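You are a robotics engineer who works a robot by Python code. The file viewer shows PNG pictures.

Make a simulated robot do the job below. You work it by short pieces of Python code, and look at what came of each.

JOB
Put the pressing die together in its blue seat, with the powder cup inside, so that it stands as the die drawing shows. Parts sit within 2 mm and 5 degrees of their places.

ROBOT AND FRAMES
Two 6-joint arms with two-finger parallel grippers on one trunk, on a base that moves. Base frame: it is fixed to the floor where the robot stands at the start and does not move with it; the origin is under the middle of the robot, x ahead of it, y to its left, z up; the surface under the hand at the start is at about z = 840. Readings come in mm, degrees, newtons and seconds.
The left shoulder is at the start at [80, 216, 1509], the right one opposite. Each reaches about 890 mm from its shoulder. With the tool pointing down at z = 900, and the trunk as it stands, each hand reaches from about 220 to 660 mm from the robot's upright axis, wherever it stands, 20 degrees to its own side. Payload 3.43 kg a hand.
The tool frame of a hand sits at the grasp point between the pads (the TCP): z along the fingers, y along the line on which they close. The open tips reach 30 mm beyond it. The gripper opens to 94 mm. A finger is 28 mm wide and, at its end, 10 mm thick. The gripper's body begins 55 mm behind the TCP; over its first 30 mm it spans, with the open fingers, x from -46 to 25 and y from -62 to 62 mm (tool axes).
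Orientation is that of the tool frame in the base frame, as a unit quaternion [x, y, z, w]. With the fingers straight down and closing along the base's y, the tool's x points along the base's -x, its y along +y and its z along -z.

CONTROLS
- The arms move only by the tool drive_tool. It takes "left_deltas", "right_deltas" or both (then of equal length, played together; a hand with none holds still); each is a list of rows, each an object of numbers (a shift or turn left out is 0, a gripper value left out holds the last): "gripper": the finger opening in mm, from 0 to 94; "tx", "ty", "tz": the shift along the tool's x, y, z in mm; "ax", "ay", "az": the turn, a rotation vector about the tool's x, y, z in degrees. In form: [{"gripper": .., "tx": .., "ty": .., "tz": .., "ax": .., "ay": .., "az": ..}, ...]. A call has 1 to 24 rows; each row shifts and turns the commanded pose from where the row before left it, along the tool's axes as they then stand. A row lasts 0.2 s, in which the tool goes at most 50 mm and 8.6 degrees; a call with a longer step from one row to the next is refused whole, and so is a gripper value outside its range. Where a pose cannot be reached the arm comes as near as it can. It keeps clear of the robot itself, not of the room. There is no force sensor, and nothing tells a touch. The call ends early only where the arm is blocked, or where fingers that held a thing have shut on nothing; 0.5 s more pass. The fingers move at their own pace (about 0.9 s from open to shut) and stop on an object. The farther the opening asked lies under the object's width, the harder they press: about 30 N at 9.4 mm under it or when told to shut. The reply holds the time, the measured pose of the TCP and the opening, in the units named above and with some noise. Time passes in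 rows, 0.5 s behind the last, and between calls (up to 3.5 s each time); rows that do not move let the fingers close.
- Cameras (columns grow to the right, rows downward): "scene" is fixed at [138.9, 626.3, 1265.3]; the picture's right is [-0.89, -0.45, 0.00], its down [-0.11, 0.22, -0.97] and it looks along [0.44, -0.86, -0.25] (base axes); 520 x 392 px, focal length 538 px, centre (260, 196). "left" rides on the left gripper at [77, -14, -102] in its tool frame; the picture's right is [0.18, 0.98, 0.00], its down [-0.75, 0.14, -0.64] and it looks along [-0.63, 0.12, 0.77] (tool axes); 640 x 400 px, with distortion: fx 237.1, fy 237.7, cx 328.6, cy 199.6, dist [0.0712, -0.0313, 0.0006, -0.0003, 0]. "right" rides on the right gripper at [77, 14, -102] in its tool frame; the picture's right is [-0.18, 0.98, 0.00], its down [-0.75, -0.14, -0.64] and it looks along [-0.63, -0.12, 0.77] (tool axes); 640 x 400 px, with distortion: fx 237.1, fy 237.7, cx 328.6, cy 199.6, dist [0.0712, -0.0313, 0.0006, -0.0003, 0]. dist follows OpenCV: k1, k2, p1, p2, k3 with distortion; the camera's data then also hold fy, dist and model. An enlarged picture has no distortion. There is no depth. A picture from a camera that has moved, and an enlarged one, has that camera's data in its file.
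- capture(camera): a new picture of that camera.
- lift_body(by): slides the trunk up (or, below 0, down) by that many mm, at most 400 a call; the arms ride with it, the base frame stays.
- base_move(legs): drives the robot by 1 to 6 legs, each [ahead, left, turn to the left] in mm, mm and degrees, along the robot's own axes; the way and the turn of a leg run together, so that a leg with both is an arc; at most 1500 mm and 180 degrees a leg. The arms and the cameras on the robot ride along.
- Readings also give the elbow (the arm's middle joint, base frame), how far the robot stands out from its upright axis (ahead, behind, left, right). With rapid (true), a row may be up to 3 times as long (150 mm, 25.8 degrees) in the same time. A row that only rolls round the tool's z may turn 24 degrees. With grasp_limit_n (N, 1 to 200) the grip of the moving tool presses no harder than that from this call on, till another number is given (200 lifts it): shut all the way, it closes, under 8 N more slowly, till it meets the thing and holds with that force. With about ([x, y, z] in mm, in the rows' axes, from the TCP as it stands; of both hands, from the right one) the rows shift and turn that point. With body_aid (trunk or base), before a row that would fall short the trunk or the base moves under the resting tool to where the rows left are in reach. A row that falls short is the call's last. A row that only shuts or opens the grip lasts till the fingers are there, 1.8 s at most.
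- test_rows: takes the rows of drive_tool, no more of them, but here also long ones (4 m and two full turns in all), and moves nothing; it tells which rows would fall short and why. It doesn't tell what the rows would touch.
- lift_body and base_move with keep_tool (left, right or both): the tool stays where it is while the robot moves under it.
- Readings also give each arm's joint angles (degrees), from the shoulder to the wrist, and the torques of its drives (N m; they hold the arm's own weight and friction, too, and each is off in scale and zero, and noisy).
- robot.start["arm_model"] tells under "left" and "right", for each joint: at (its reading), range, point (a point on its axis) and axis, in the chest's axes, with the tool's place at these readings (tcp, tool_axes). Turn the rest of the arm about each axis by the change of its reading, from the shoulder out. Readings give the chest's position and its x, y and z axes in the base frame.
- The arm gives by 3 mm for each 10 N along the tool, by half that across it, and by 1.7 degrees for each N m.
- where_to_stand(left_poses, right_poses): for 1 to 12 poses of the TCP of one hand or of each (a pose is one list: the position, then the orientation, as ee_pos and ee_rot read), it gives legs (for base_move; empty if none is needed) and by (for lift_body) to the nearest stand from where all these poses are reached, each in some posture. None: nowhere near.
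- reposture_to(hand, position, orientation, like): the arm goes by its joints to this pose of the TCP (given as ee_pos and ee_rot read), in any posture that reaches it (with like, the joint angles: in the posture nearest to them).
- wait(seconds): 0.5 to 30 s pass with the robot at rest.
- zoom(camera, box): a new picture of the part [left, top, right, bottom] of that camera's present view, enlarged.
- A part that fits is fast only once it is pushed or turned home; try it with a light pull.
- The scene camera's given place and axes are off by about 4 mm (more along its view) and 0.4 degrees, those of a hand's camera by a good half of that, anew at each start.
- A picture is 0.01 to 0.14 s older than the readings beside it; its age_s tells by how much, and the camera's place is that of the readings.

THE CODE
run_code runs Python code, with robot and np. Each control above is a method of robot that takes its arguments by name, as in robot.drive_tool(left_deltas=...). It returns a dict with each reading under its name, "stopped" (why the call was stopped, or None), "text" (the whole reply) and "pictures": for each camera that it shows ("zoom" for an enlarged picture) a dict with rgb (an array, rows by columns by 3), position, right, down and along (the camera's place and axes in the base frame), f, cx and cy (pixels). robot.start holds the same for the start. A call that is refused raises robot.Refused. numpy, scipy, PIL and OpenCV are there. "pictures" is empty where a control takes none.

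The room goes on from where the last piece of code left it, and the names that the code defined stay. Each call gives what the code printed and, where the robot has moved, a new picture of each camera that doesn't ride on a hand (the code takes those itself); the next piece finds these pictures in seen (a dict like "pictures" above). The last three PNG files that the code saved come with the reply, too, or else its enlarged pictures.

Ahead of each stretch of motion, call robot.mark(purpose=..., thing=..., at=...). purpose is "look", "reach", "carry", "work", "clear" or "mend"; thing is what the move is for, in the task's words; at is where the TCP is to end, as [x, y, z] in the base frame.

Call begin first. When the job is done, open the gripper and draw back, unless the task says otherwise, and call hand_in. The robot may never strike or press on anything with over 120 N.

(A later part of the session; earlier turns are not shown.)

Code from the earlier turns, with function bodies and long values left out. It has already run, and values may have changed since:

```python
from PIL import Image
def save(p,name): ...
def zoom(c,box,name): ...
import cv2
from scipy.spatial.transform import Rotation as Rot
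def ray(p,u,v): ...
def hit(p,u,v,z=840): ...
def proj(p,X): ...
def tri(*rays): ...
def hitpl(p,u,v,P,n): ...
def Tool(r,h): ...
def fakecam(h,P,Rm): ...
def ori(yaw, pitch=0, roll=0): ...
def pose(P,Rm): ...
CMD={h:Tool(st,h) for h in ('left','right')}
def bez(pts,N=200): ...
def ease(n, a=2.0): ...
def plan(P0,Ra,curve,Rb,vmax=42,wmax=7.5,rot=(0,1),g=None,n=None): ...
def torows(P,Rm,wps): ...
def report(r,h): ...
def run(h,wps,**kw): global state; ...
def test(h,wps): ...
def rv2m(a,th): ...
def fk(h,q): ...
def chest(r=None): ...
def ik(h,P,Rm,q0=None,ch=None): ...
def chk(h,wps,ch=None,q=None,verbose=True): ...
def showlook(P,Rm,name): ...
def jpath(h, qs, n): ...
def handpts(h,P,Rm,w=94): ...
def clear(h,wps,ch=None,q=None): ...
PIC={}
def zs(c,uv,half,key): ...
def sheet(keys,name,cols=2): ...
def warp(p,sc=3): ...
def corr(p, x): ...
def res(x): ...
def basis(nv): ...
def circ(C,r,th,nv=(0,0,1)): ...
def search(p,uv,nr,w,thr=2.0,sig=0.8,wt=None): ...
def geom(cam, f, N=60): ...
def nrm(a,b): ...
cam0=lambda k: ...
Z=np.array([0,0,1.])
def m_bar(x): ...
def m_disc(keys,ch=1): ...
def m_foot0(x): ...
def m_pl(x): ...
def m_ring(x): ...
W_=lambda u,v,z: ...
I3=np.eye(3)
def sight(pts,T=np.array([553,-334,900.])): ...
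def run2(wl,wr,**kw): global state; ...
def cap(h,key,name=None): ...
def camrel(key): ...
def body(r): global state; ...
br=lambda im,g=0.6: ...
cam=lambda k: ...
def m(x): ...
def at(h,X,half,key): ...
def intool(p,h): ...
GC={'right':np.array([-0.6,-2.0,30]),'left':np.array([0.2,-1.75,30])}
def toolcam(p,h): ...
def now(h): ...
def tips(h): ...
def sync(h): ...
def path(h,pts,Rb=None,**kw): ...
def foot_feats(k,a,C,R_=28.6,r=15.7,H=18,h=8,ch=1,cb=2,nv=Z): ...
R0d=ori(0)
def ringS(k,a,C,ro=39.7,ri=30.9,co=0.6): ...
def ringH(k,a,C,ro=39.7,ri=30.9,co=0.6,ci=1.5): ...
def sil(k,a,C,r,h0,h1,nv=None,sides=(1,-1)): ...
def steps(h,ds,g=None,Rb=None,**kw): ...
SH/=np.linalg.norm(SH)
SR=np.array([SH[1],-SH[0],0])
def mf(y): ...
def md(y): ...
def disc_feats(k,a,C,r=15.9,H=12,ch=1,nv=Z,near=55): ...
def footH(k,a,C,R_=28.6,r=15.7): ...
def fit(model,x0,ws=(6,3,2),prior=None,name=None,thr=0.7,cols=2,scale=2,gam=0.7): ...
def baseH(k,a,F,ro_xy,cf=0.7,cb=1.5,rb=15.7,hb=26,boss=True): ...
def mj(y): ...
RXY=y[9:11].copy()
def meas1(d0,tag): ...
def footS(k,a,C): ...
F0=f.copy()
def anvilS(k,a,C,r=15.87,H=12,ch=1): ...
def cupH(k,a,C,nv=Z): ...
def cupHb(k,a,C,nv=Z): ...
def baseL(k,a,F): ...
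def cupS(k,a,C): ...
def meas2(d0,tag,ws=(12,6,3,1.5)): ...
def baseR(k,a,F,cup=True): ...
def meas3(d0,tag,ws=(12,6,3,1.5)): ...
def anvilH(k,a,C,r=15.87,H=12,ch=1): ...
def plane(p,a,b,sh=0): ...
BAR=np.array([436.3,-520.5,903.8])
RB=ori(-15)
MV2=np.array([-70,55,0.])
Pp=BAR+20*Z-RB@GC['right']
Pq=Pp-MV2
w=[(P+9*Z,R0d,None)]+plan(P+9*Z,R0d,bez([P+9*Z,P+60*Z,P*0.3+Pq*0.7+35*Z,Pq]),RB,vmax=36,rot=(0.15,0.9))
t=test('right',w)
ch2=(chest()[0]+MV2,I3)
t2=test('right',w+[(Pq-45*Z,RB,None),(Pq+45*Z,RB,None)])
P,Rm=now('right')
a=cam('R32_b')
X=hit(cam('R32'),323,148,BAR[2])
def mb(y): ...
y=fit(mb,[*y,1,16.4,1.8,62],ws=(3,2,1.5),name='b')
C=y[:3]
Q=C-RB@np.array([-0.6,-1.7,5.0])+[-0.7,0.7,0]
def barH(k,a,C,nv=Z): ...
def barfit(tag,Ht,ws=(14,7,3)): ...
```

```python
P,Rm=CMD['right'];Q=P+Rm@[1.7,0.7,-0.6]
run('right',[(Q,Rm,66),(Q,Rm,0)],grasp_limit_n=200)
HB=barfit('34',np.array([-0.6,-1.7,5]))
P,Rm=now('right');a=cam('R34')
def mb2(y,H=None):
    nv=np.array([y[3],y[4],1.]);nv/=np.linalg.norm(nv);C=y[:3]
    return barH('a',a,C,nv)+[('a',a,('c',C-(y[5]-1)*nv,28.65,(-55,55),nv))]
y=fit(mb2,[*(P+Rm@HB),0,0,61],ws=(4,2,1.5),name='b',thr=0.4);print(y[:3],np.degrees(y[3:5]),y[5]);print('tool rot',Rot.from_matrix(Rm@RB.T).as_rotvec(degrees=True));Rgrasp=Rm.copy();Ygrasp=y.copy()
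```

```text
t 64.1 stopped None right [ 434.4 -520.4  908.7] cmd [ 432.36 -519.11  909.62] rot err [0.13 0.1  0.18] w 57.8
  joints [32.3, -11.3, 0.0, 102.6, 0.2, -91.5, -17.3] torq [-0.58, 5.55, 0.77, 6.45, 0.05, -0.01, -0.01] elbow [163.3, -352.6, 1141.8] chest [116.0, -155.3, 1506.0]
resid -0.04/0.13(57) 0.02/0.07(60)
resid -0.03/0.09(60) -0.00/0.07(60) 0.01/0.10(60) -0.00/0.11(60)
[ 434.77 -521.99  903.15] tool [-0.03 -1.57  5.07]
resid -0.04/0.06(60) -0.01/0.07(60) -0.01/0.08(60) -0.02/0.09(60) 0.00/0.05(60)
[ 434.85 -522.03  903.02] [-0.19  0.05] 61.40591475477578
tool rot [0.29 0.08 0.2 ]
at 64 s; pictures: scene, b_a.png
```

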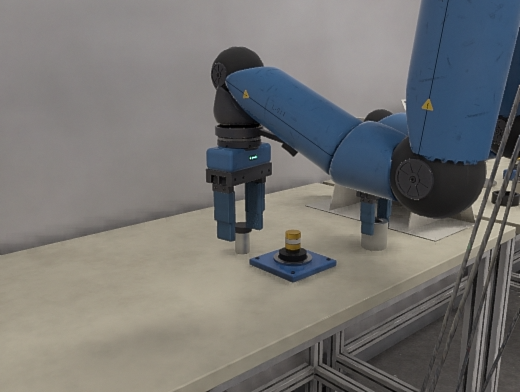

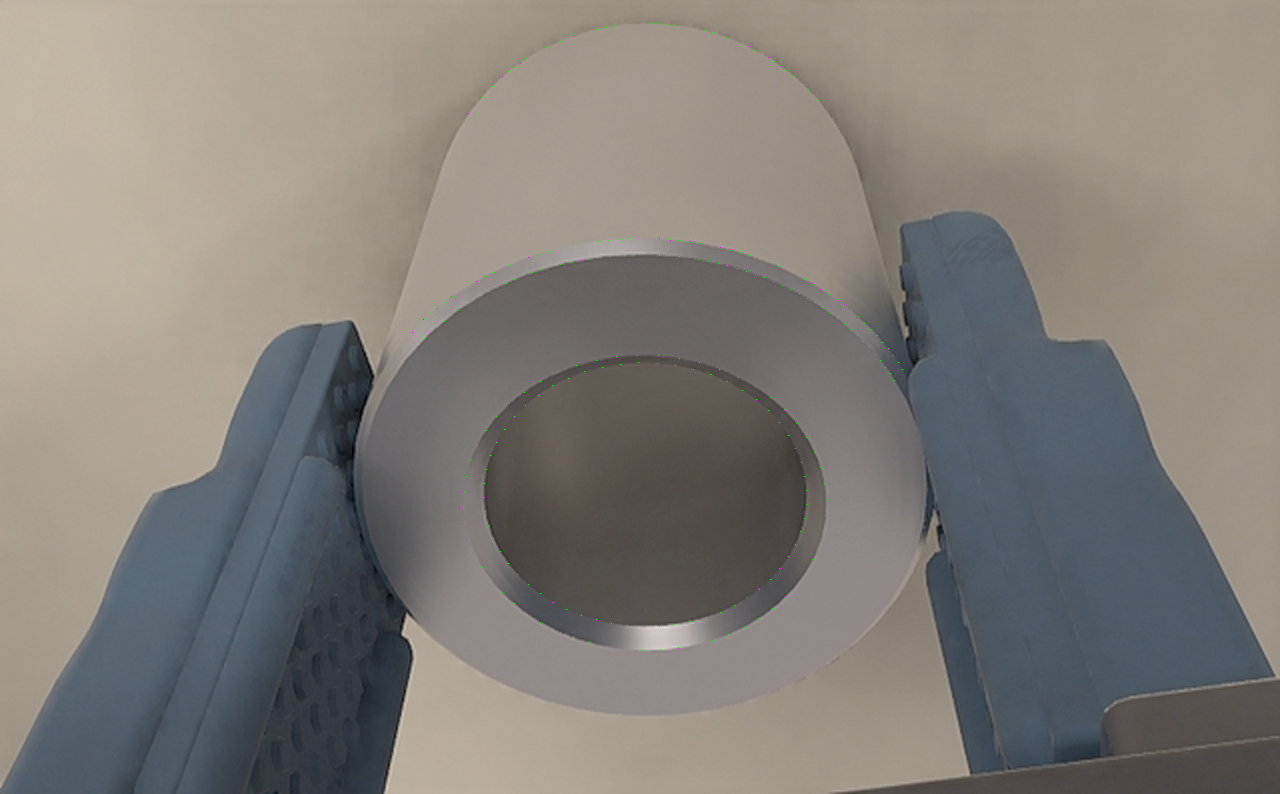

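```python
sync('right');P=CMD['right'][0];RBg=CMD['right'][1]
Ph=np.array([554.8,-334.5,915.2+7+2+62])-RBg@(HB+[0,0,1])
w=path('right',[P+95*Z,P+[25,40,125],Ph+[-10,-15,40],Ph+[0,0,28],Ph],RBg,vmax=30)
clear('right',w);t=test('right',w)
if 'every row' in t['text']:
    robot.mark(purpose='carry',thing='barrel',at=[float(a) for a in Ph-51*Z])
    run('right',w+[w[-1]])
    HB=barfit('35',HB)
    zs('scene',(292,231),52,'S35');cap('left','L35','left.png');cap('right','R35f','right.png')
    at('left',F0+65*Z,54,'L35');P,Rm=now('right');at('right',F0+[-12,0,30],62,'R35z')
    for k,n_ in (('S35','z1'),('L35','z2'),('R35z','z3')): Image.fromarray(br(cv2.resize(PIC[k]['rgb'],None,fx=2,fy=2,interpolation=cv2.INTER_CUBIC),0.75)).save(n_+'.png')
```

```text
sync right [ 2.79 -1.39 -1.38] [0.29 0.08 0.2 ]
[ 435. -520.  915.] [ 32. -11. 104.   0. -93. -17.] e0.0 m22 hand 171 arm 178 elb [ 166. -351. 1144.] low 885
[ 436. -519.  936.] [ 32. -12. 108.   0. -96. -17.] e0.0 m19 hand 161 arm 182 elb [ 165. -351. 1144.] low 905
[ 440. -512.  962.] [  30.  -11.  112.    0. -101.  -15.] e0.0 m14 hand 153 arm 196 elb [ 165. -353. 1144.] low 932
[ 449. -499.  984.] [  27.  -11.  116.    0. -105.  -12.] e0.0 m10 hand 155 arm 218 elb [ 167. -356. 1143.] low 954
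[ 461. -480. 1001.] [  23.  -10.  118.    0. -108.   -8.] e0.0 m7 hand 169 arm 241 elb [ 172. -360. 1143.] low 970
[ 474. -459. 1011.] [  18.   -9.  119.    0. -110.   -3.] e0.0 m5 hand 190 arm 257 elb [ 178. -365. 1142.] low 981
[ 489. -436. 1018.] [  13.   -7.  119.    0. -111.    2.] e0.0 m4 hand 214 arm 270 elb [ 187. -369. 1142.] low 988
[ 504. -413. 1022.] [   8.   -5.  117.    0. -112.    7.] e0.0 m3 hand 240 arm 281 elb [ 199. -371. 1142.] low 991
[ 518. -390. 1023.] [   4.   -3.  116.    0. -112.   11.] e0.0 m3 hand 267 arm 288 elb [ 211. -371. 1142.] low 993
[ 533. -367. 1021.] [  -0.   -1.  113.    0. -112.   15.] e0.0 m3 hand 294 arm 294 elb [ 225. -370. 1143.] low 991
[ 548. -345. 1014.] [  -4.    1.  109.    0. -110.   19.] e0.0 m5 hand 320 arm 298 elb [ 238. -368. 1144.] low 984
[ 555. -334.  999.] [  -6.    2.  106.    0. -107.   21.] e0.0 m8 hand 335 arm 300 elb [ 242. -366. 1145.] low 969
[ 555. -333.  992.] [  -6.    1.  105.    0. -106.   21.] e0.0 m9 hand 337 arm 300 elb [ 242. -366. 1145.] low 962
13 rows
every row is in reach
t 67.2 stopped None right [ 556.1 -333.6  991.4] cmd [ 555.18 -333.01  992.28] rot err [-0.04  0.   -0.02] w 57.7
  joints [-5.7, 1.5, 0.0, 104.6, 0.3, -106.2, 20.7] torq [-0.37, 12.83, 0.23, 9.51, -0.03, -0.08, 0.01] elbow [240.7, -367.8, 1144.5] chest [116.1, -155.7, 1506.4]
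resid -0.05/0.19(56) -0.03/0.14(60)
resid -0.01/0.09(60) -0.00/0.08(60) 0.02/0.08(60) -0.02/0.07(60)
[ 555.85 -334.56  986.51] tool [-0.16 -1.61  5.19]
at 67 s; pictures: scene, z1.png, z2.png, z3.png
```

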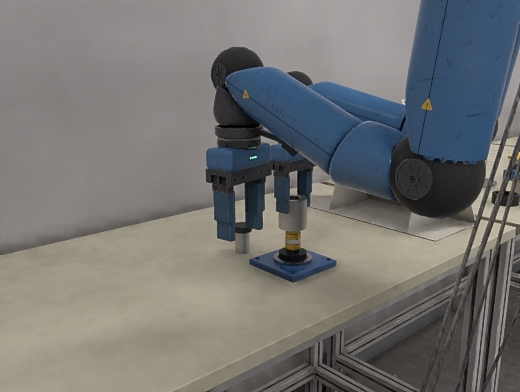

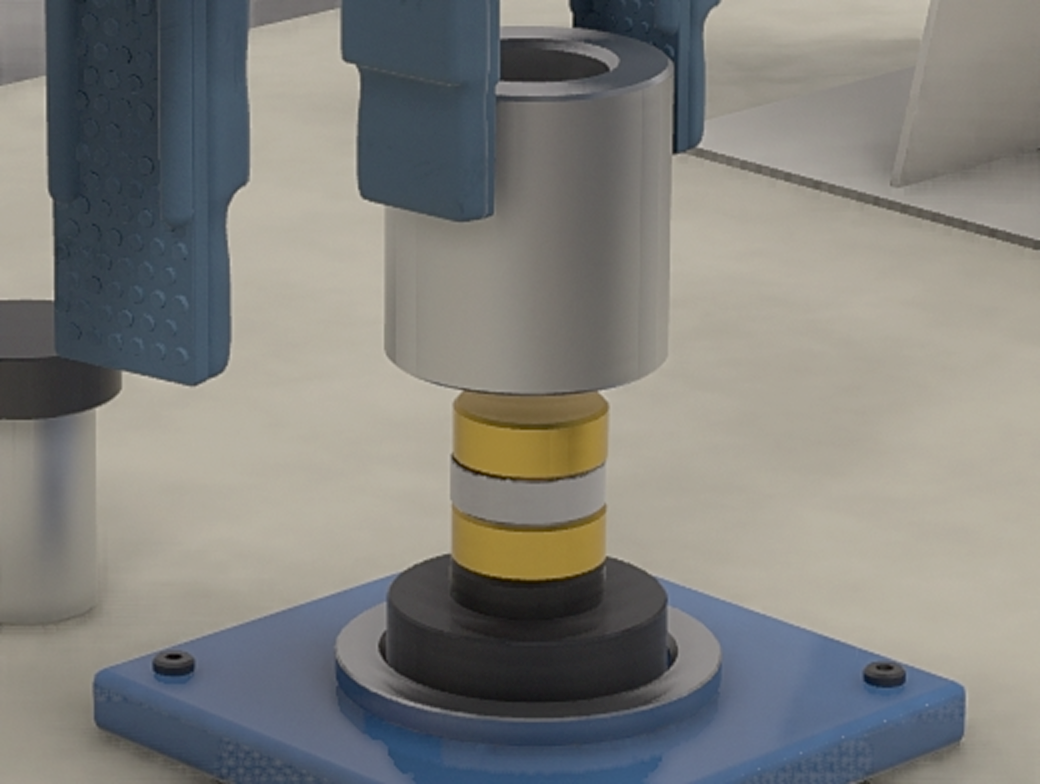

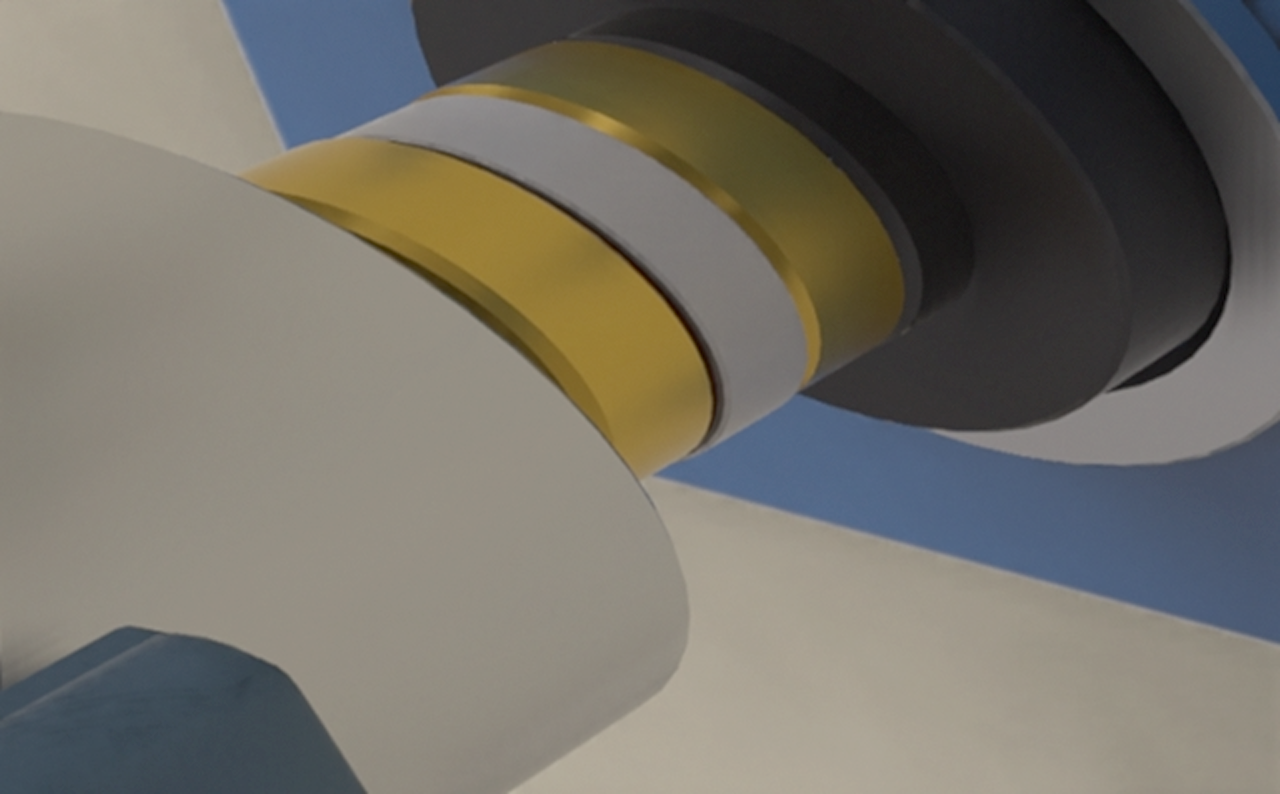

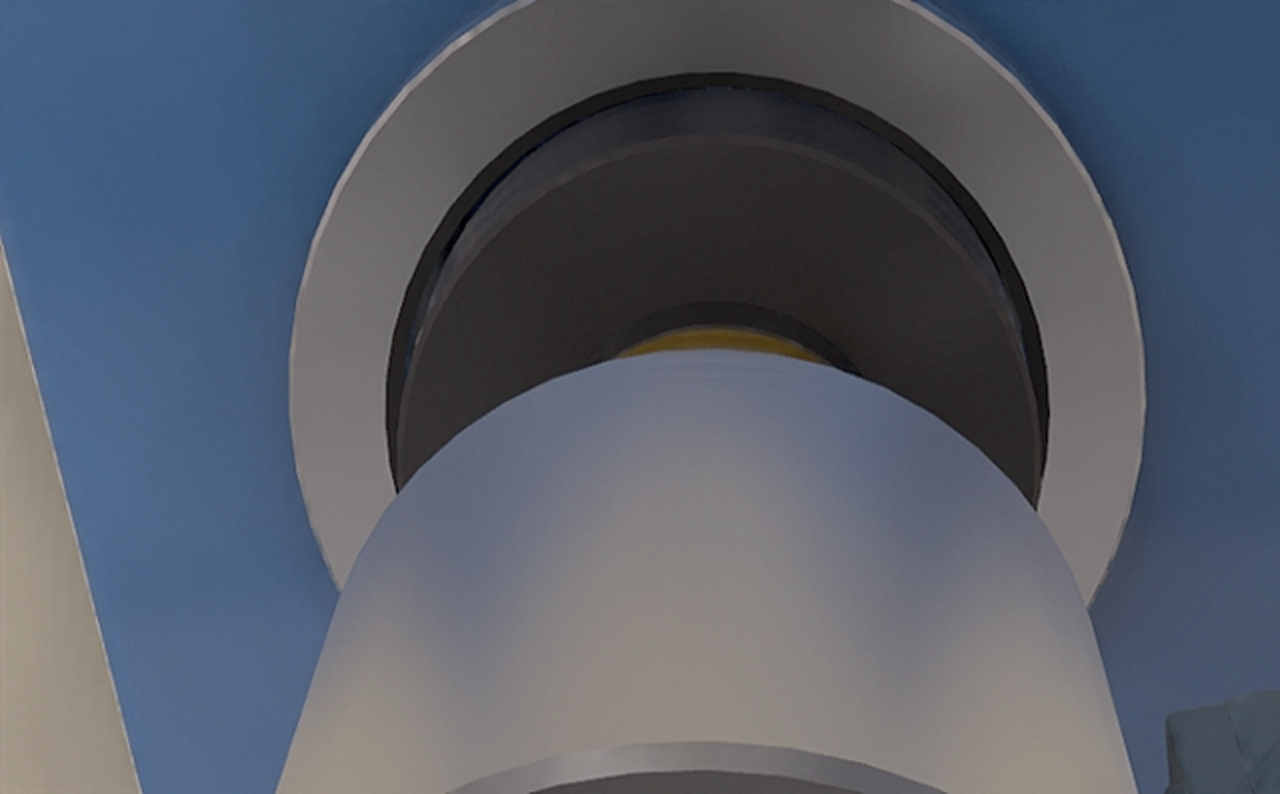

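```python
HS=59.45
def baseB(k,a,F,lim=95):
    Cr=F+np.array([RXY[0],RXY[1],5.7])
    return [(k,a,('c',F+18*Z,28.05,(-lim,lim)),-1),(k,a,('c',Cr,30.86,(-lim-5,lim+5)),-1),(k,a,('c',Cr-0.5*Z,39.7,(-lim-20,-60)),[1,0,0]),(k,a,('c',Cr-0.5*Z,39.7,(60,lim+20)),[1,0,0])]
def unit(y): 
    v=np.array([y[0],y[1],1.]);return v/np.linalg.norm(v)
def barS(k,a,B,nv,R_,H): return [(k,a,('s',B,R_,(3,26),nv,-1)),(k,a,('s',B,R_,(3,58),nv,1)),(k,a,('c',B+nv,R_,(-85,-25),nv)),(k,a,('c',B+nv,R_,(25,85),nv)),(k,a,('c',B+H*nv,R_-1,(100,175),nv))]
def barR(k,a,k2,a2,B,nv,R_,H):
    s_=R_/28.65;C=B+H*nv
    return [(k,a,('c',B+nv,R_,(-65,65),nv)),(k2,a2,('c',C,17.86*s_,(-180,180),nv)),(k2,a2,('c',C-1.8*nv,16.07*s_,(-180,180),nv)),(k2,a2,('c',C-nv,R_,(-55,50),nv))]
az=cam('R35z');ab=cam('R35');as_=cam('S35');P,Rm=now('right')
F=fit(lambda y:baseB('a',az,y),[555,-334.5,855.5],ws=(14,7,3,1.5));print('F',F)
B=fit(lambda y:barR('a',az,'b',ab,y[:3],unit(y[3:5]),28.65,y[5]),[*(P+Rm@HB-61.4*Z),0,0,61.4],ws=(4,2,1.5));print('B',B[:3]-F-HS*Z,np.degrees(B[3:5]),B[5])
d0=B[:3]-F-HS*Z
S=fit(lambda y:barS('s',as_,F0+HS*Z+y[:3],unit(y[3]*SR),y[4],y[5]),[*d0,0,28.8,62],ws=(4,2,1.5),prior=lambda y:[(y[:3]-d0)@SH*10]);print('scene',S,'SR',S[:3]@SR,d0@SR,'tilt',np.degrees(S[3]))
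def mj(y): 
    nv=unit(y[6:8]);return baseB('a',az,y[:3])+barR('a',az,'b',ab,y[:3]+HS*Z+y[3:6],nv,y[8],y[9])+barS('s',as_,F0+HS*Z+y[3:6],nv,y[8],y[9])
y=fit(mj,[*F,*d0,*B[3:5],28.65,61.4],ws=(4,2,1.5),name='j');print('d',y[3:6],'tilt',np.degrees(y[6:8]),y[8:])
```

```text
resid -0.09/0.37(56) -0.06/0.11(60) -0.05/0.15(59) 0.09/0.16(59)
F [ 555.11 -333.9   855.7 ]
resid -0.01/0.11(60) -0.03/0.05(60) 0.01/0.07(60) -0.00/0.08(60)
B [ 0.93 -0.56  9.89] [-0.15 -0.11] 61.42149820905262
resid -0.17/0.17(20) 0.19/0.19(20) -0.08/0.46(60) -0.11/0.27(60) 0.02/0.05(60)
scene [ 1.29 -0.4   9.34  0.   28.72 62.22] SR -1.0279196125598205 -0.6306254883193831 tilt 0.05092153778071975
resid -0.18/0.46(56) -0.10/0.12(60) 0.25/0.31(59) 0.23/0.24(59) 0.09/0.17(59) -0.10/0.11(60) -0.06/0.10(60) -0.03/0.07(60) -0.59/0.59(20) -0.49/0.49(20) 0.22/0.32(60) -0.50/0.50(60) 0.20/0.20(60)
d [ 1.23 -0.69  9.27] tilt [-0.26 -0.04] [28.72 62.08]
at 67 s; pictures: j_a.png, j_b.png, j_s.png
```

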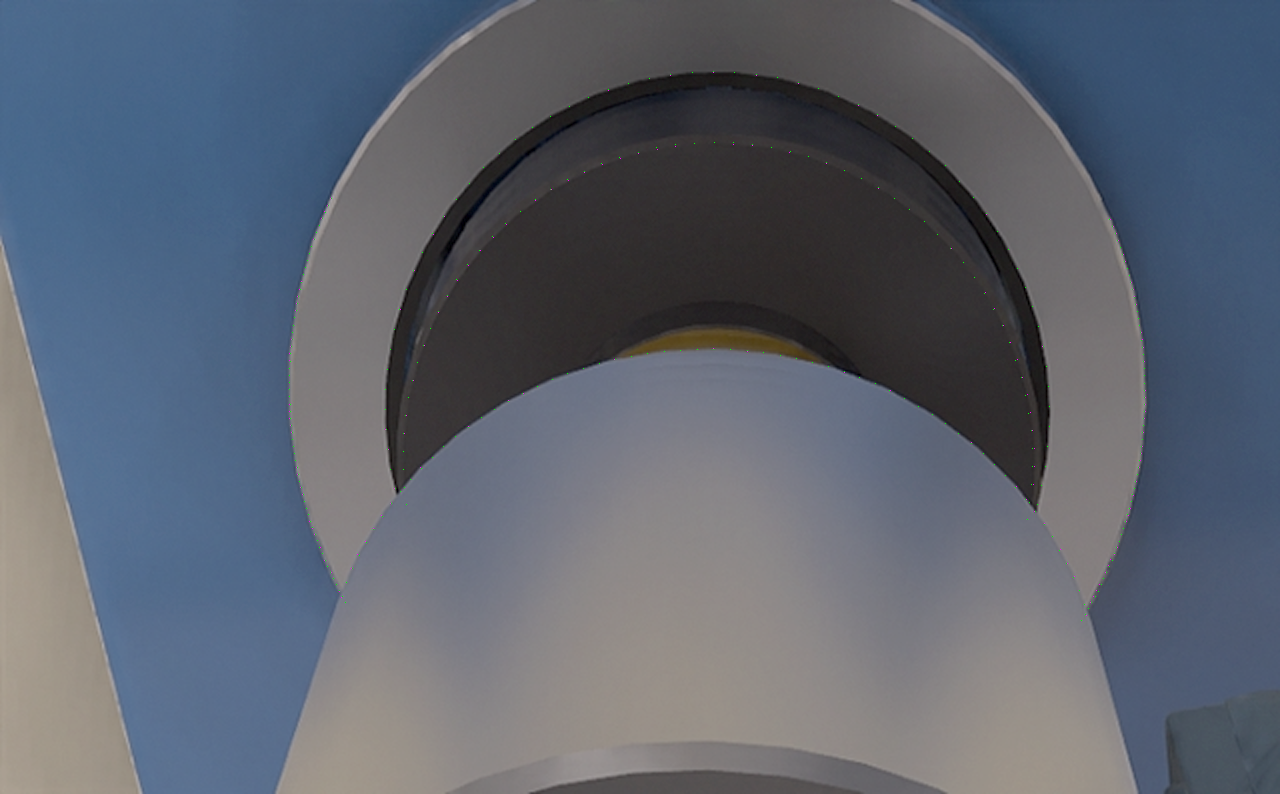

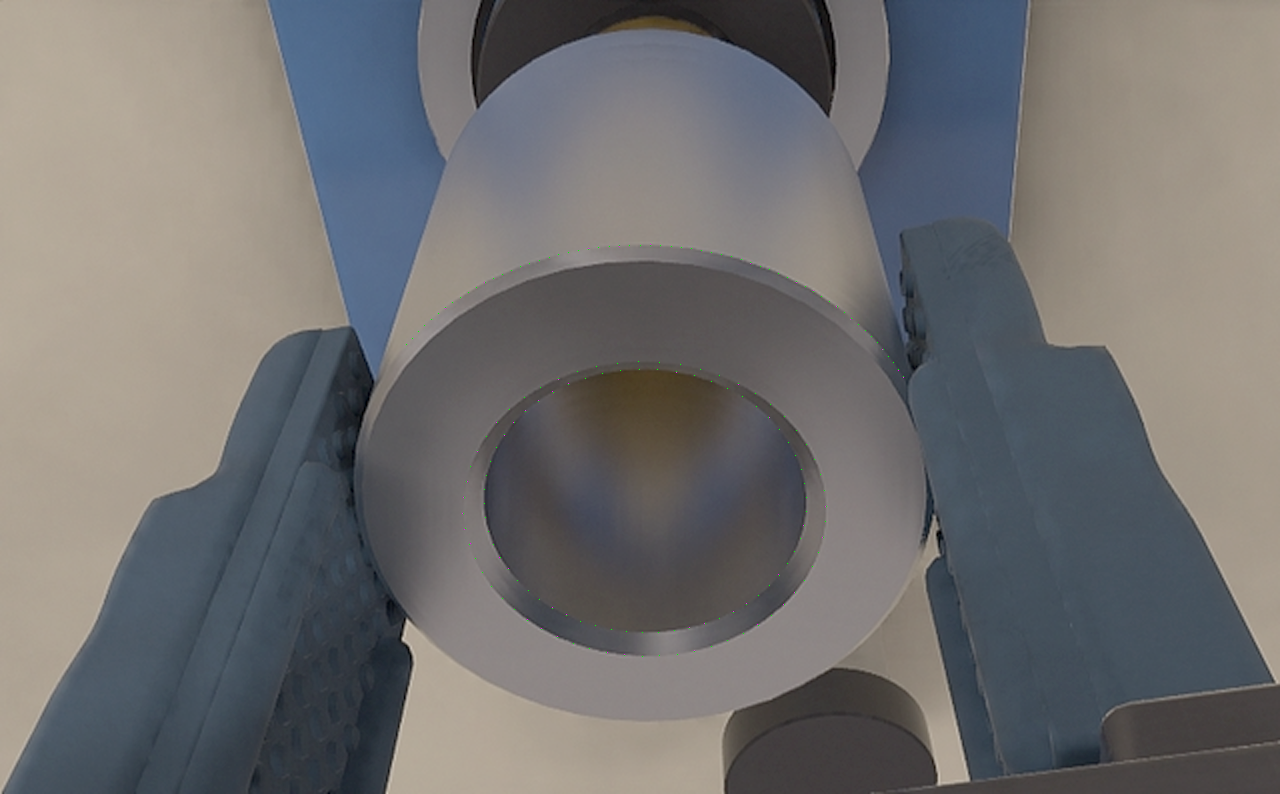

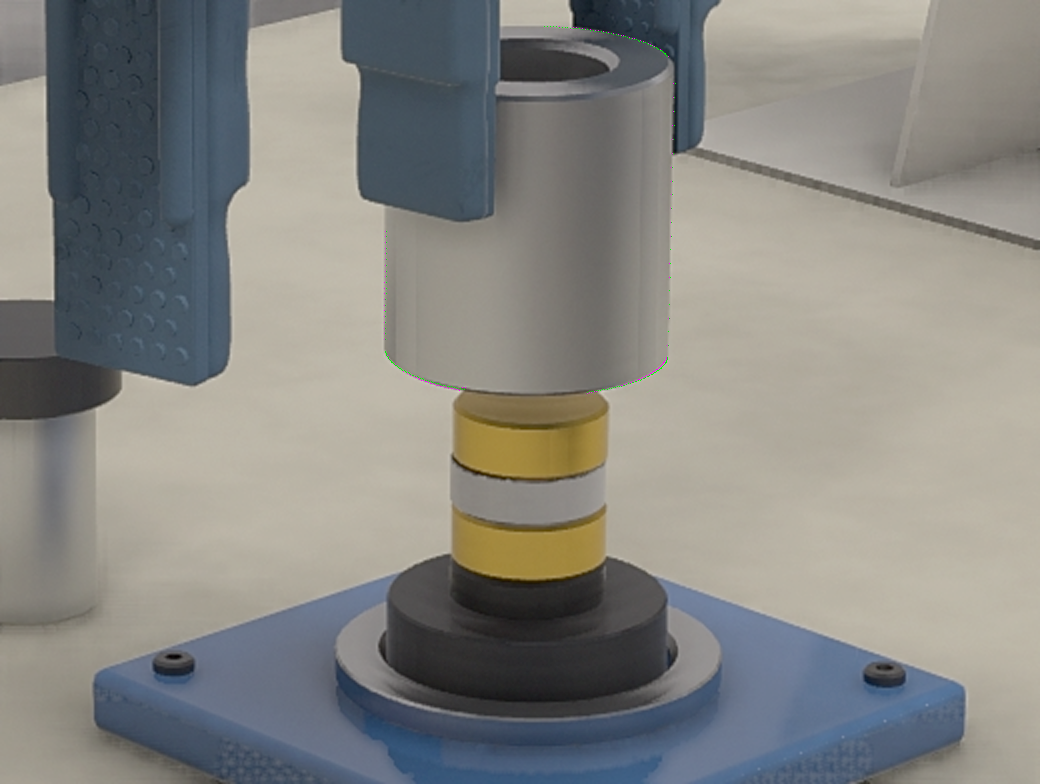

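```python
RBAR,HBAR=28.75,62.0
BT=Rm.T@(y[:3]+HS*Z+y[3:6]-P);NT=Rm.T@unit(y[6:8]);Fh=y[:3].copy()
def meas4(d0,tag,lim=90,ws=(12,6,3,1.5)):
    P,Rm=now('right');at('right',P+Rm@(HB+[6,0,14]),112,'R'+tag);at('right',P+Rm@(BT+[20,0,20]),66,'R'+tag+'z');zs('scene',(292,233),48,'S'+tag)
    az=cam('R'+tag+'z');ab=cam('R'+tag);as_=cam('S'+tag);d0=np.array(d0,float);n0=Rm@NT
    B=fit(lambda y:barR('a',az,'b',ab,y[:3],unit(y[3:5]),RBAR,HBAR),[*(P+Rm@BT),*n0[:2]],ws=(6,3,1.5))
    F=fit(lambda y:baseB('a',az,y,lim),B[:3]-HS*Z-d0,ws=ws,name='j');d=B[:3]-F-HS*Z
    S=fit(lambda y:barS('s',as_,F0+HS*Z+y[:3],unit(y[3]*SR),28.72,62.2),[*d,0],ws=(5,3,1.5),prior=lambda y:[(y[:3]-d)@SH*10],name='j')
    print('hand d',d,'tilt',np.degrees(B[3:5]),'slip',Rm.T@(B[:3]-P)-BT);print('scene d',S[:3],'SR',S[:3]@SR,'hand SR',d@SR,'tilt',np.degrees(S[3]))
    return d,S[:3]
steps('right',[(-0.7,0.3,-3),(-0.55,0.2,-3),(0,0,-2.3),(0,0,0)])
meas4([0,0,1],'36');
```

```text
t 68.3 stopped None right [ 555.2 -332.   983.6] cmd [ 553.93 -332.51  983.98] rot err [-0.14  0.13 -0.02] w 57.7
  joints [-5.7, 1.2, 0.0, 103.5, 0.3, -104.7, 20.8] torq [0.05, 13.04, 0.52, 9.06, 0.04, 0.04, 0.0] elbow [241.1, -363.5, 1143.9] chest [116.4, -155.4, 1506.4]
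resid 0.01/0.12(60) -0.03/0.04(60) -0.02/0.05(60) -0.00/0.08(60)
resid -0.11/0.39(55) -0.08/0.13(60) -0.04/0.12(60) 0.10/0.12(60)
resid -0.11/0.11(20) 0.14/0.14(20) -0.15/0.41(60) -0.16/0.37(60) -0.00/0.07(60)
hand d [ 0.09 -0.12  0.72] tilt [-0.2   0.05] slip [-0.05 -0.06  0.11]
scene d [ 0.17 -0.09  1.08] SR -0.11861021044862488 hand SR -0.03278278055992911 tilt 0.007312993147444819
at 68 s; pictures: scene, j_a.png, j_s.png
```

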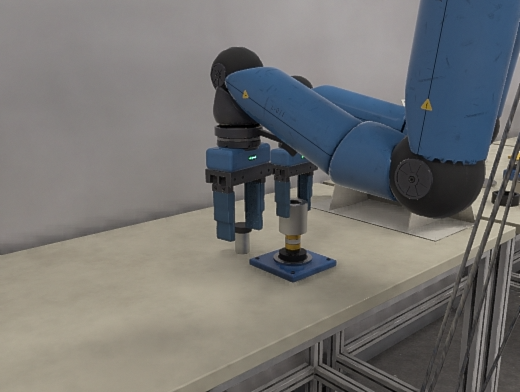

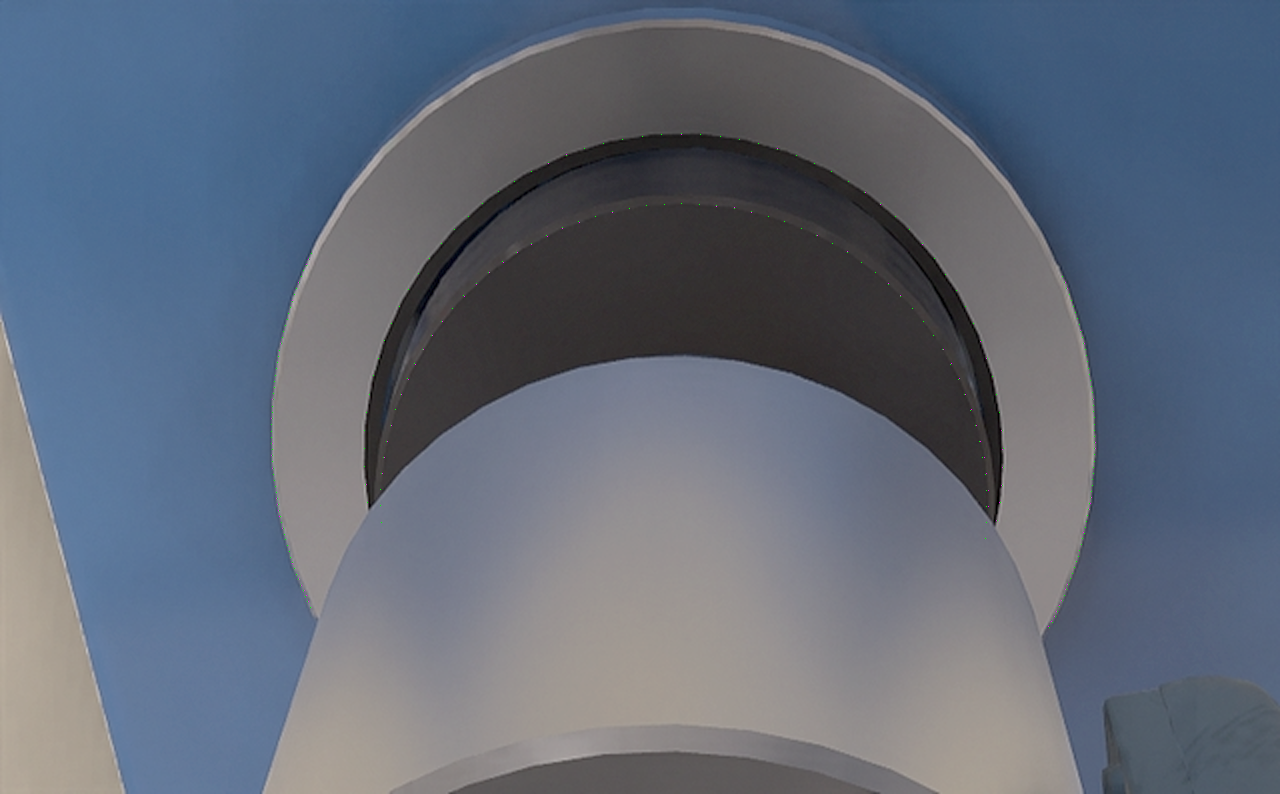

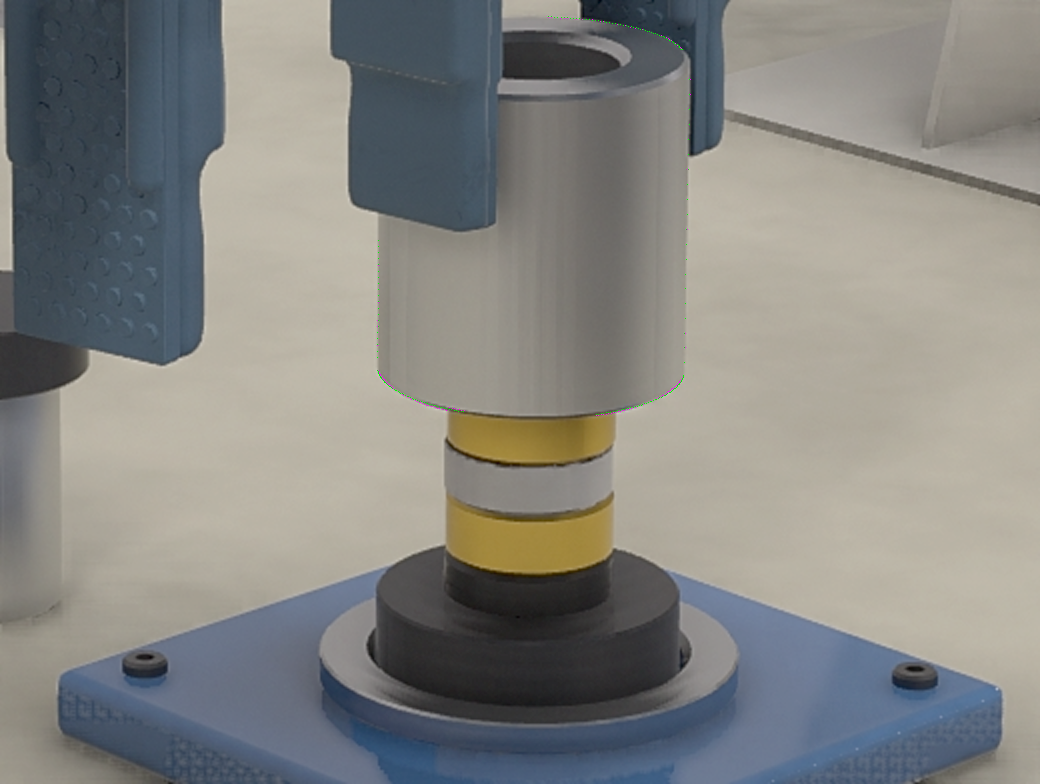

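```python
steps('right',[(-0.25,0.05,-1.5),(0,0,-1.5),(0,0,-2),(0,0,-2.5),(0,0,-2.5),(0,0,-2),(0,0,-2),(0,0,-2),(0,0,-2)])
meas4([0,0,-17],'37',lim=70);
```

```text
t 70.3 stopped None right [ 555.2 -331.9  965.2] cmd [ 553.68 -332.46  965.98] rot err [-0.14  0.13 -0.02] w 57.7
  joints [-5.9, 0.8, 0.0, 100.6, 0.3, -101.6, 20.9] torq [-0.34, 12.65, 0.33, 9.6, 0.09, 0.0, 0.04] elbow [239.3, -364.3, 1143.1] chest [116.3, -155.5, 1506.3]
resid 0.02/0.13(60) -0.02/0.05(60) -0.06/0.07(60) 0.04/0.12(60)
resid -0.18/0.36(60) 0.02/0.16(60) -0.09/0.14(60) 0.04/0.09(60)
resid -0.33/0.33(20) -0.04/0.12(20) -0.21/0.40(60) -0.01/0.24(60) 0.06/0.10(60)
hand d [  0.24   0.09 -17.19] tilt [-0.05 -0.04] slip [-0.07 -0.06  0.1 ]
scene d [  0.26   0.1  -16.65] SR -0.28051091923223304 hand SR -0.2537515300110659 tilt 0.18303581761716833
at 70 s; pictures: scene, j_a.png, j_s.png
```

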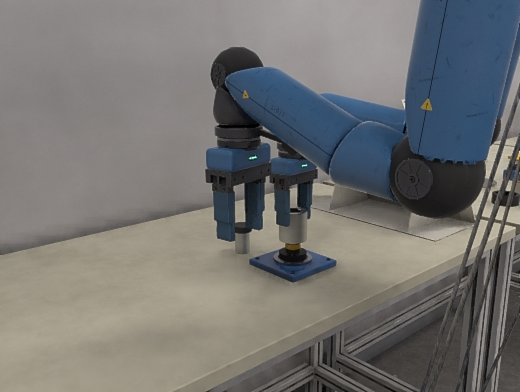

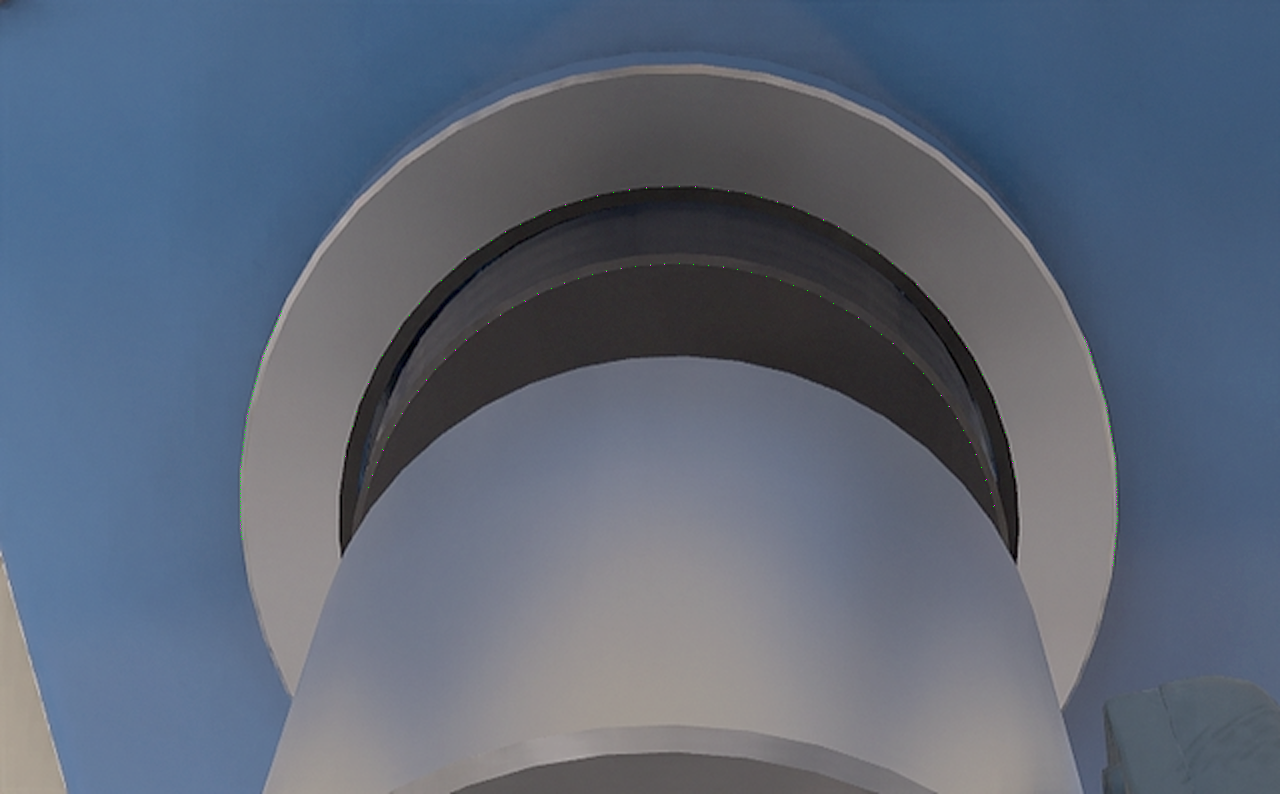

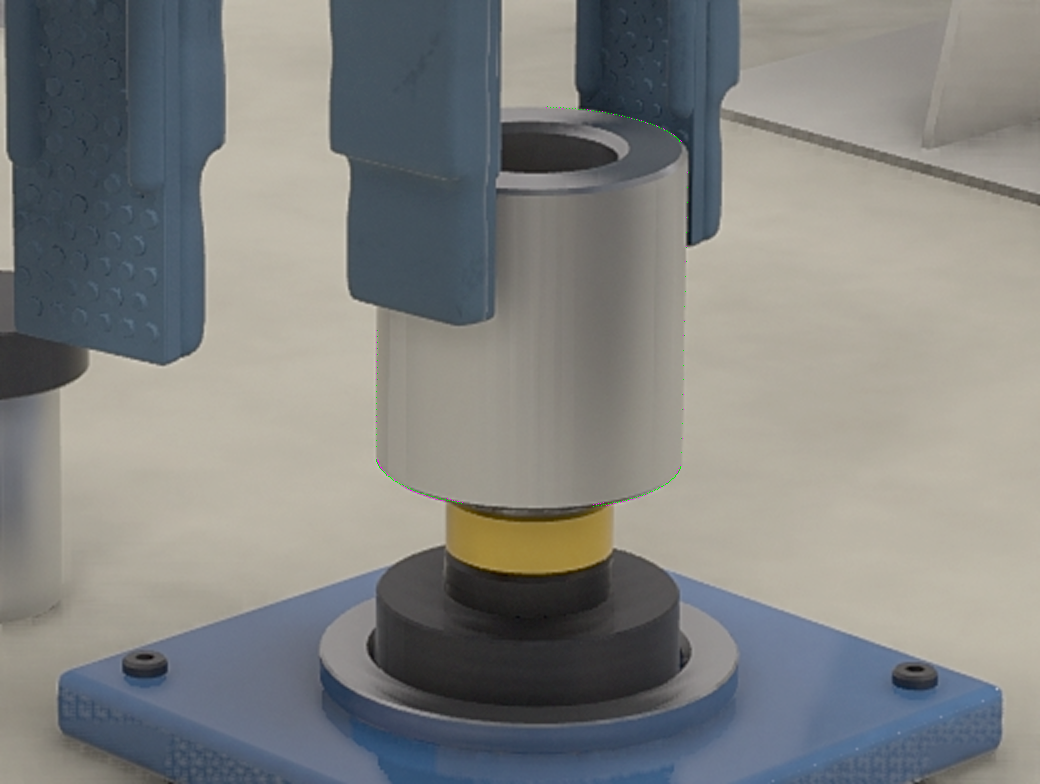

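```python
steps('right',[(-0.25,-0.05,-2.5),(0,0,-2.5),(0,0,-2),(0,0,-2),(0,0,-2.5),(0,0,-3),(0,0,-2.5),(0,0,-2),(0,0,-2),(0,0,-2),(0,0,-2),(0,0,-1.5)])
meas4([0,0,-41.4],'38',lim=60,ws=(4,2,1.5));
```

```text
t 72.8 stopped None right [ 554.  -332.6  940.7] cmd [ 553.43 -332.51  939.48] rot err [-0.27  0.03 -0.02] w 57.7
  joints [-5.9, 0.6, 0.0, 96.4, 0.1, -97.0, 20.9] torq [-0.57, 11.42, 0.11, 8.31, 0.35, 0.11, -0.02] elbow [236.9, -367.1, 1143.9] chest [115.9, -155.4, 1506.4]
resid 0.00/0.14(60) -0.05/0.08(60) -0.02/0.04(60) 0.04/0.09(60)
resid 0.91/0.91(5) -0.05/0.14(60) -0.02/0.16(60) 0.00/0.11(60)
resid -0.14/0.14(20) 0.23/0.23(20) -0.01/0.03(60) -0.14/0.19(60) -0.19/0.21(60)
hand d [  0.    -0.16 -42.2 ] tilt [-0.15  0.2 ] slip [-0.07 -0.07  0.11]
scene d [ -0.1   -0.22 -41.85] SR 0.17798708016850673 hand SR 0.06102184548570343 tilt 0.09827811165742782
at 73 s; pictures: scene, j_a.png, j_s.png
```

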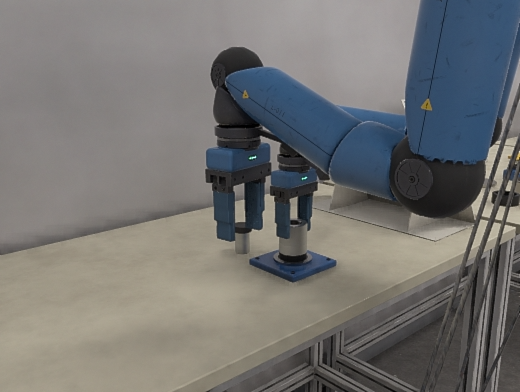

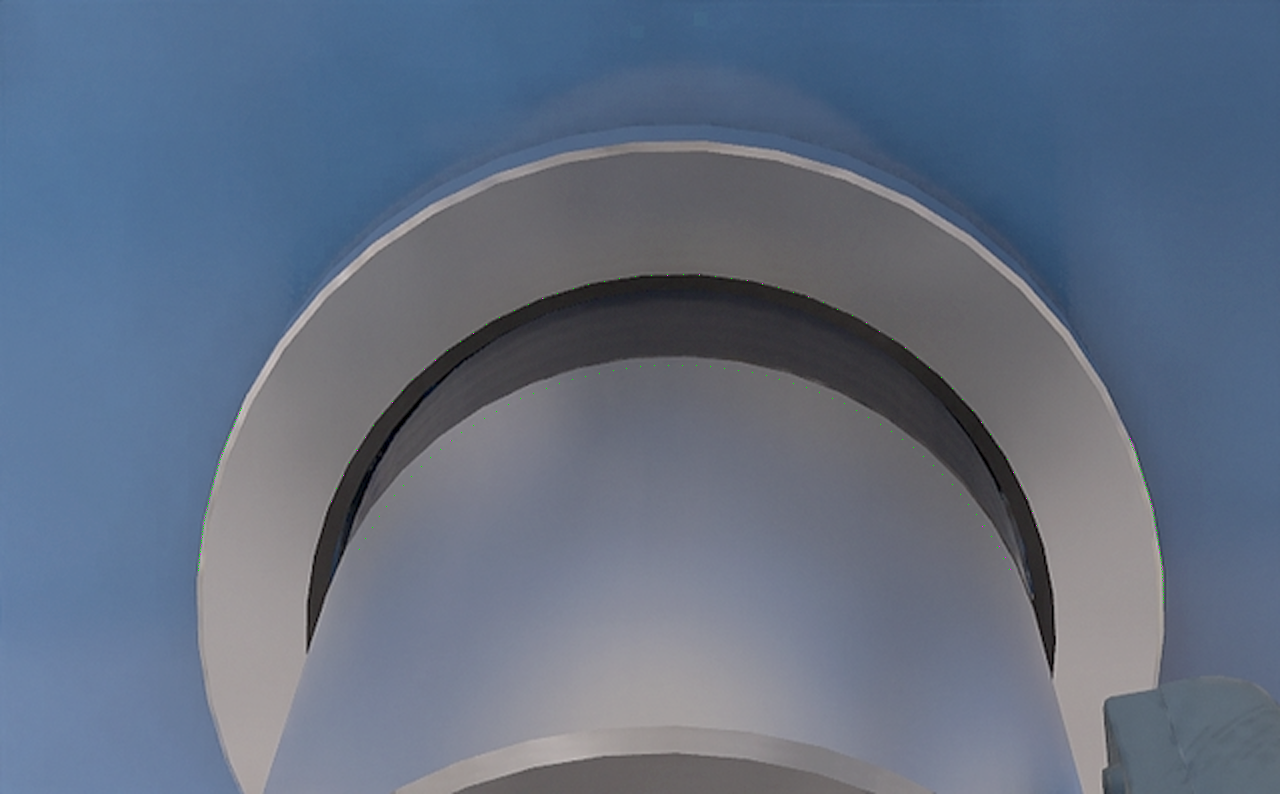

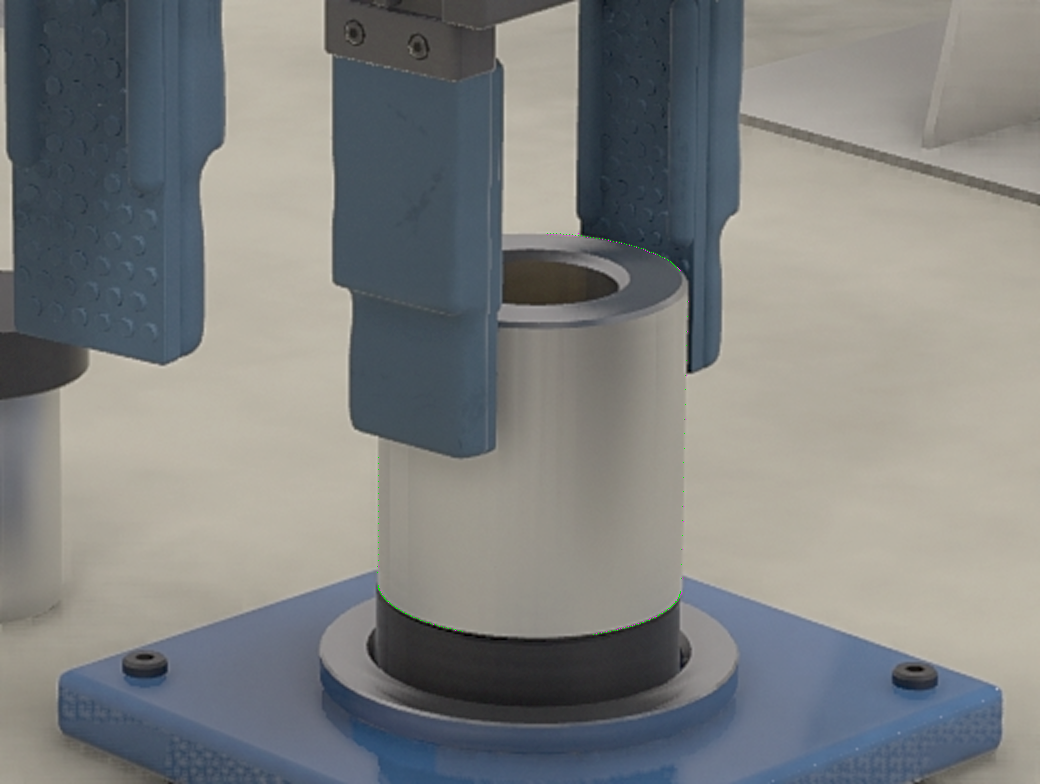

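```python
robot.mark(purpose='clear',thing='barrel',at=[560,-334,980])
steps('right',[(0,0,0)],g=78)
P,Rm=now('right');at('right',P+Rm@(HB+[0,0,5]),80,'R39');save(PIC['R39'],'z2.png')
PL_=np.array([686.3,-357.2,905.3]);P,Rm=CMD['right'];RP=ori(-15)
Pp=PL_+15*Z-RP@GC['right']
w=path('right',[P+62*Z,Pp+[-20,5,55],Pp],RP,vmax=32)
w=[(a,b,78 if i<3 else 66) for i,(a,b,_) in enumerate(w)]
clear('right',w);t=test('right',w)
if 'every row' in t['text']:
    robot.mark(purpose='reach',thing='plunger',at=[float(a) for a in Pp-36*Z])
    run('right',w)
    P,Rm=now('right');at('right',PL_-18*Z,80,'R40');a=cam('R40');zs('scene',(292,240),48,'S40')
    Image.fromarray(br(cv2.resize(PIC['S40']['rgb'],None,fx=2,fy=2,interpolation=cv2.INTER_CUBIC),0.75)).save('z1.png')
    y=fit(lambda y:[('a',a,('c',y-0.6*Z,21.85,(100,260)),-1)],PL_,ws=(16,8,3,1.5),name='p');print(y,Rm.T@(y-P))
```

```text
t 73.5 stopped None right [ 553.7 -334.   938.4] cmd [ 553.43 -332.51  939.48] rot err [-0.27  0.03 -0.02] w 77.7
  joints [-5.8, 0.5, 0.0, 96.2, 0.1, -96.7, 20.8] torq [-0.21, 8.69, 0.83, 6.66, 0.03, 0.01, -0.01] elbow [236.9, -367.1, 1143.9] chest [115.7, -155.2, 1506.4]
[ 554. -333.  947.] [ -6.   1.  97.   0. -98.  21.] e0.0 m17 hand 348 arm 300 elb [ 236. -366. 1145.] low 917
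[ 563. -334.  967.] [  -5.    2.   99.    0. -101.   20.] e0.0 m14 hand 344 arm 300 elb [ 246. -366. 1146.] low 936
[ 586. -338.  983.] [  -5.    6.   98.    0. -104.   20.] e0.0 m11 hand 345 arm 299 elb [ 270. -364. 1150.] low 953
[ 614. -342.  989.] [  -4.   10.   93.    0. -103.   19.] e0.0 m12 hand 350 arm 299 elb [ 298. -364. 1157.] low 959
[ 643. -347.  986.] [  -3.   15.   86.    0. -101.   18.] e0.0 m14 hand 356 arm 302 elb [ 325. -364. 1166.] low 956
[ 669. -352.  973.] [ -2.  19.  78.   0. -97.  17.] e0.0 m18 hand 363 arm 307 elb [ 350. -364. 1176.] low 943
[ 683. -354.  957.] [ -2.  22.  71.  -0. -93.  17.] e0.0 m22 hand 369 arm 311 elb [ 364. -365. 1184.] low 927
[ 686. -355.  950.] [ -2.  22.  69.  -0. -91.  17.] e0.0 m24 hand 372 arm 312 elb [ 368. -365. 1186.] low 920
8 rows
every row is in reach
t 75.5 stopped None right [ 685.8 -355.6  950.1] cmd [ 686.24 -355.11  950.3 ] rot err [ 0.1  -0.13  0.18] w 65.5
  joints [-1.6, 22.5, 0.0, 68.9, 0.1, -91.2, 16.6] torq [-0.83, 15.71, 0.56, 6.73, -0.05, 0.03, -0.03] elbow [368.8, -366.6, 1183.9] chest [115.3, -154.7, 1504.9]
resid -0.00/0.04(60)
[ 686.92 -357.8   904.11] [-0.78 -2.64 45.27]
at 75 s; pictures: scene, z2.png, z1.png, p_a.png
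```

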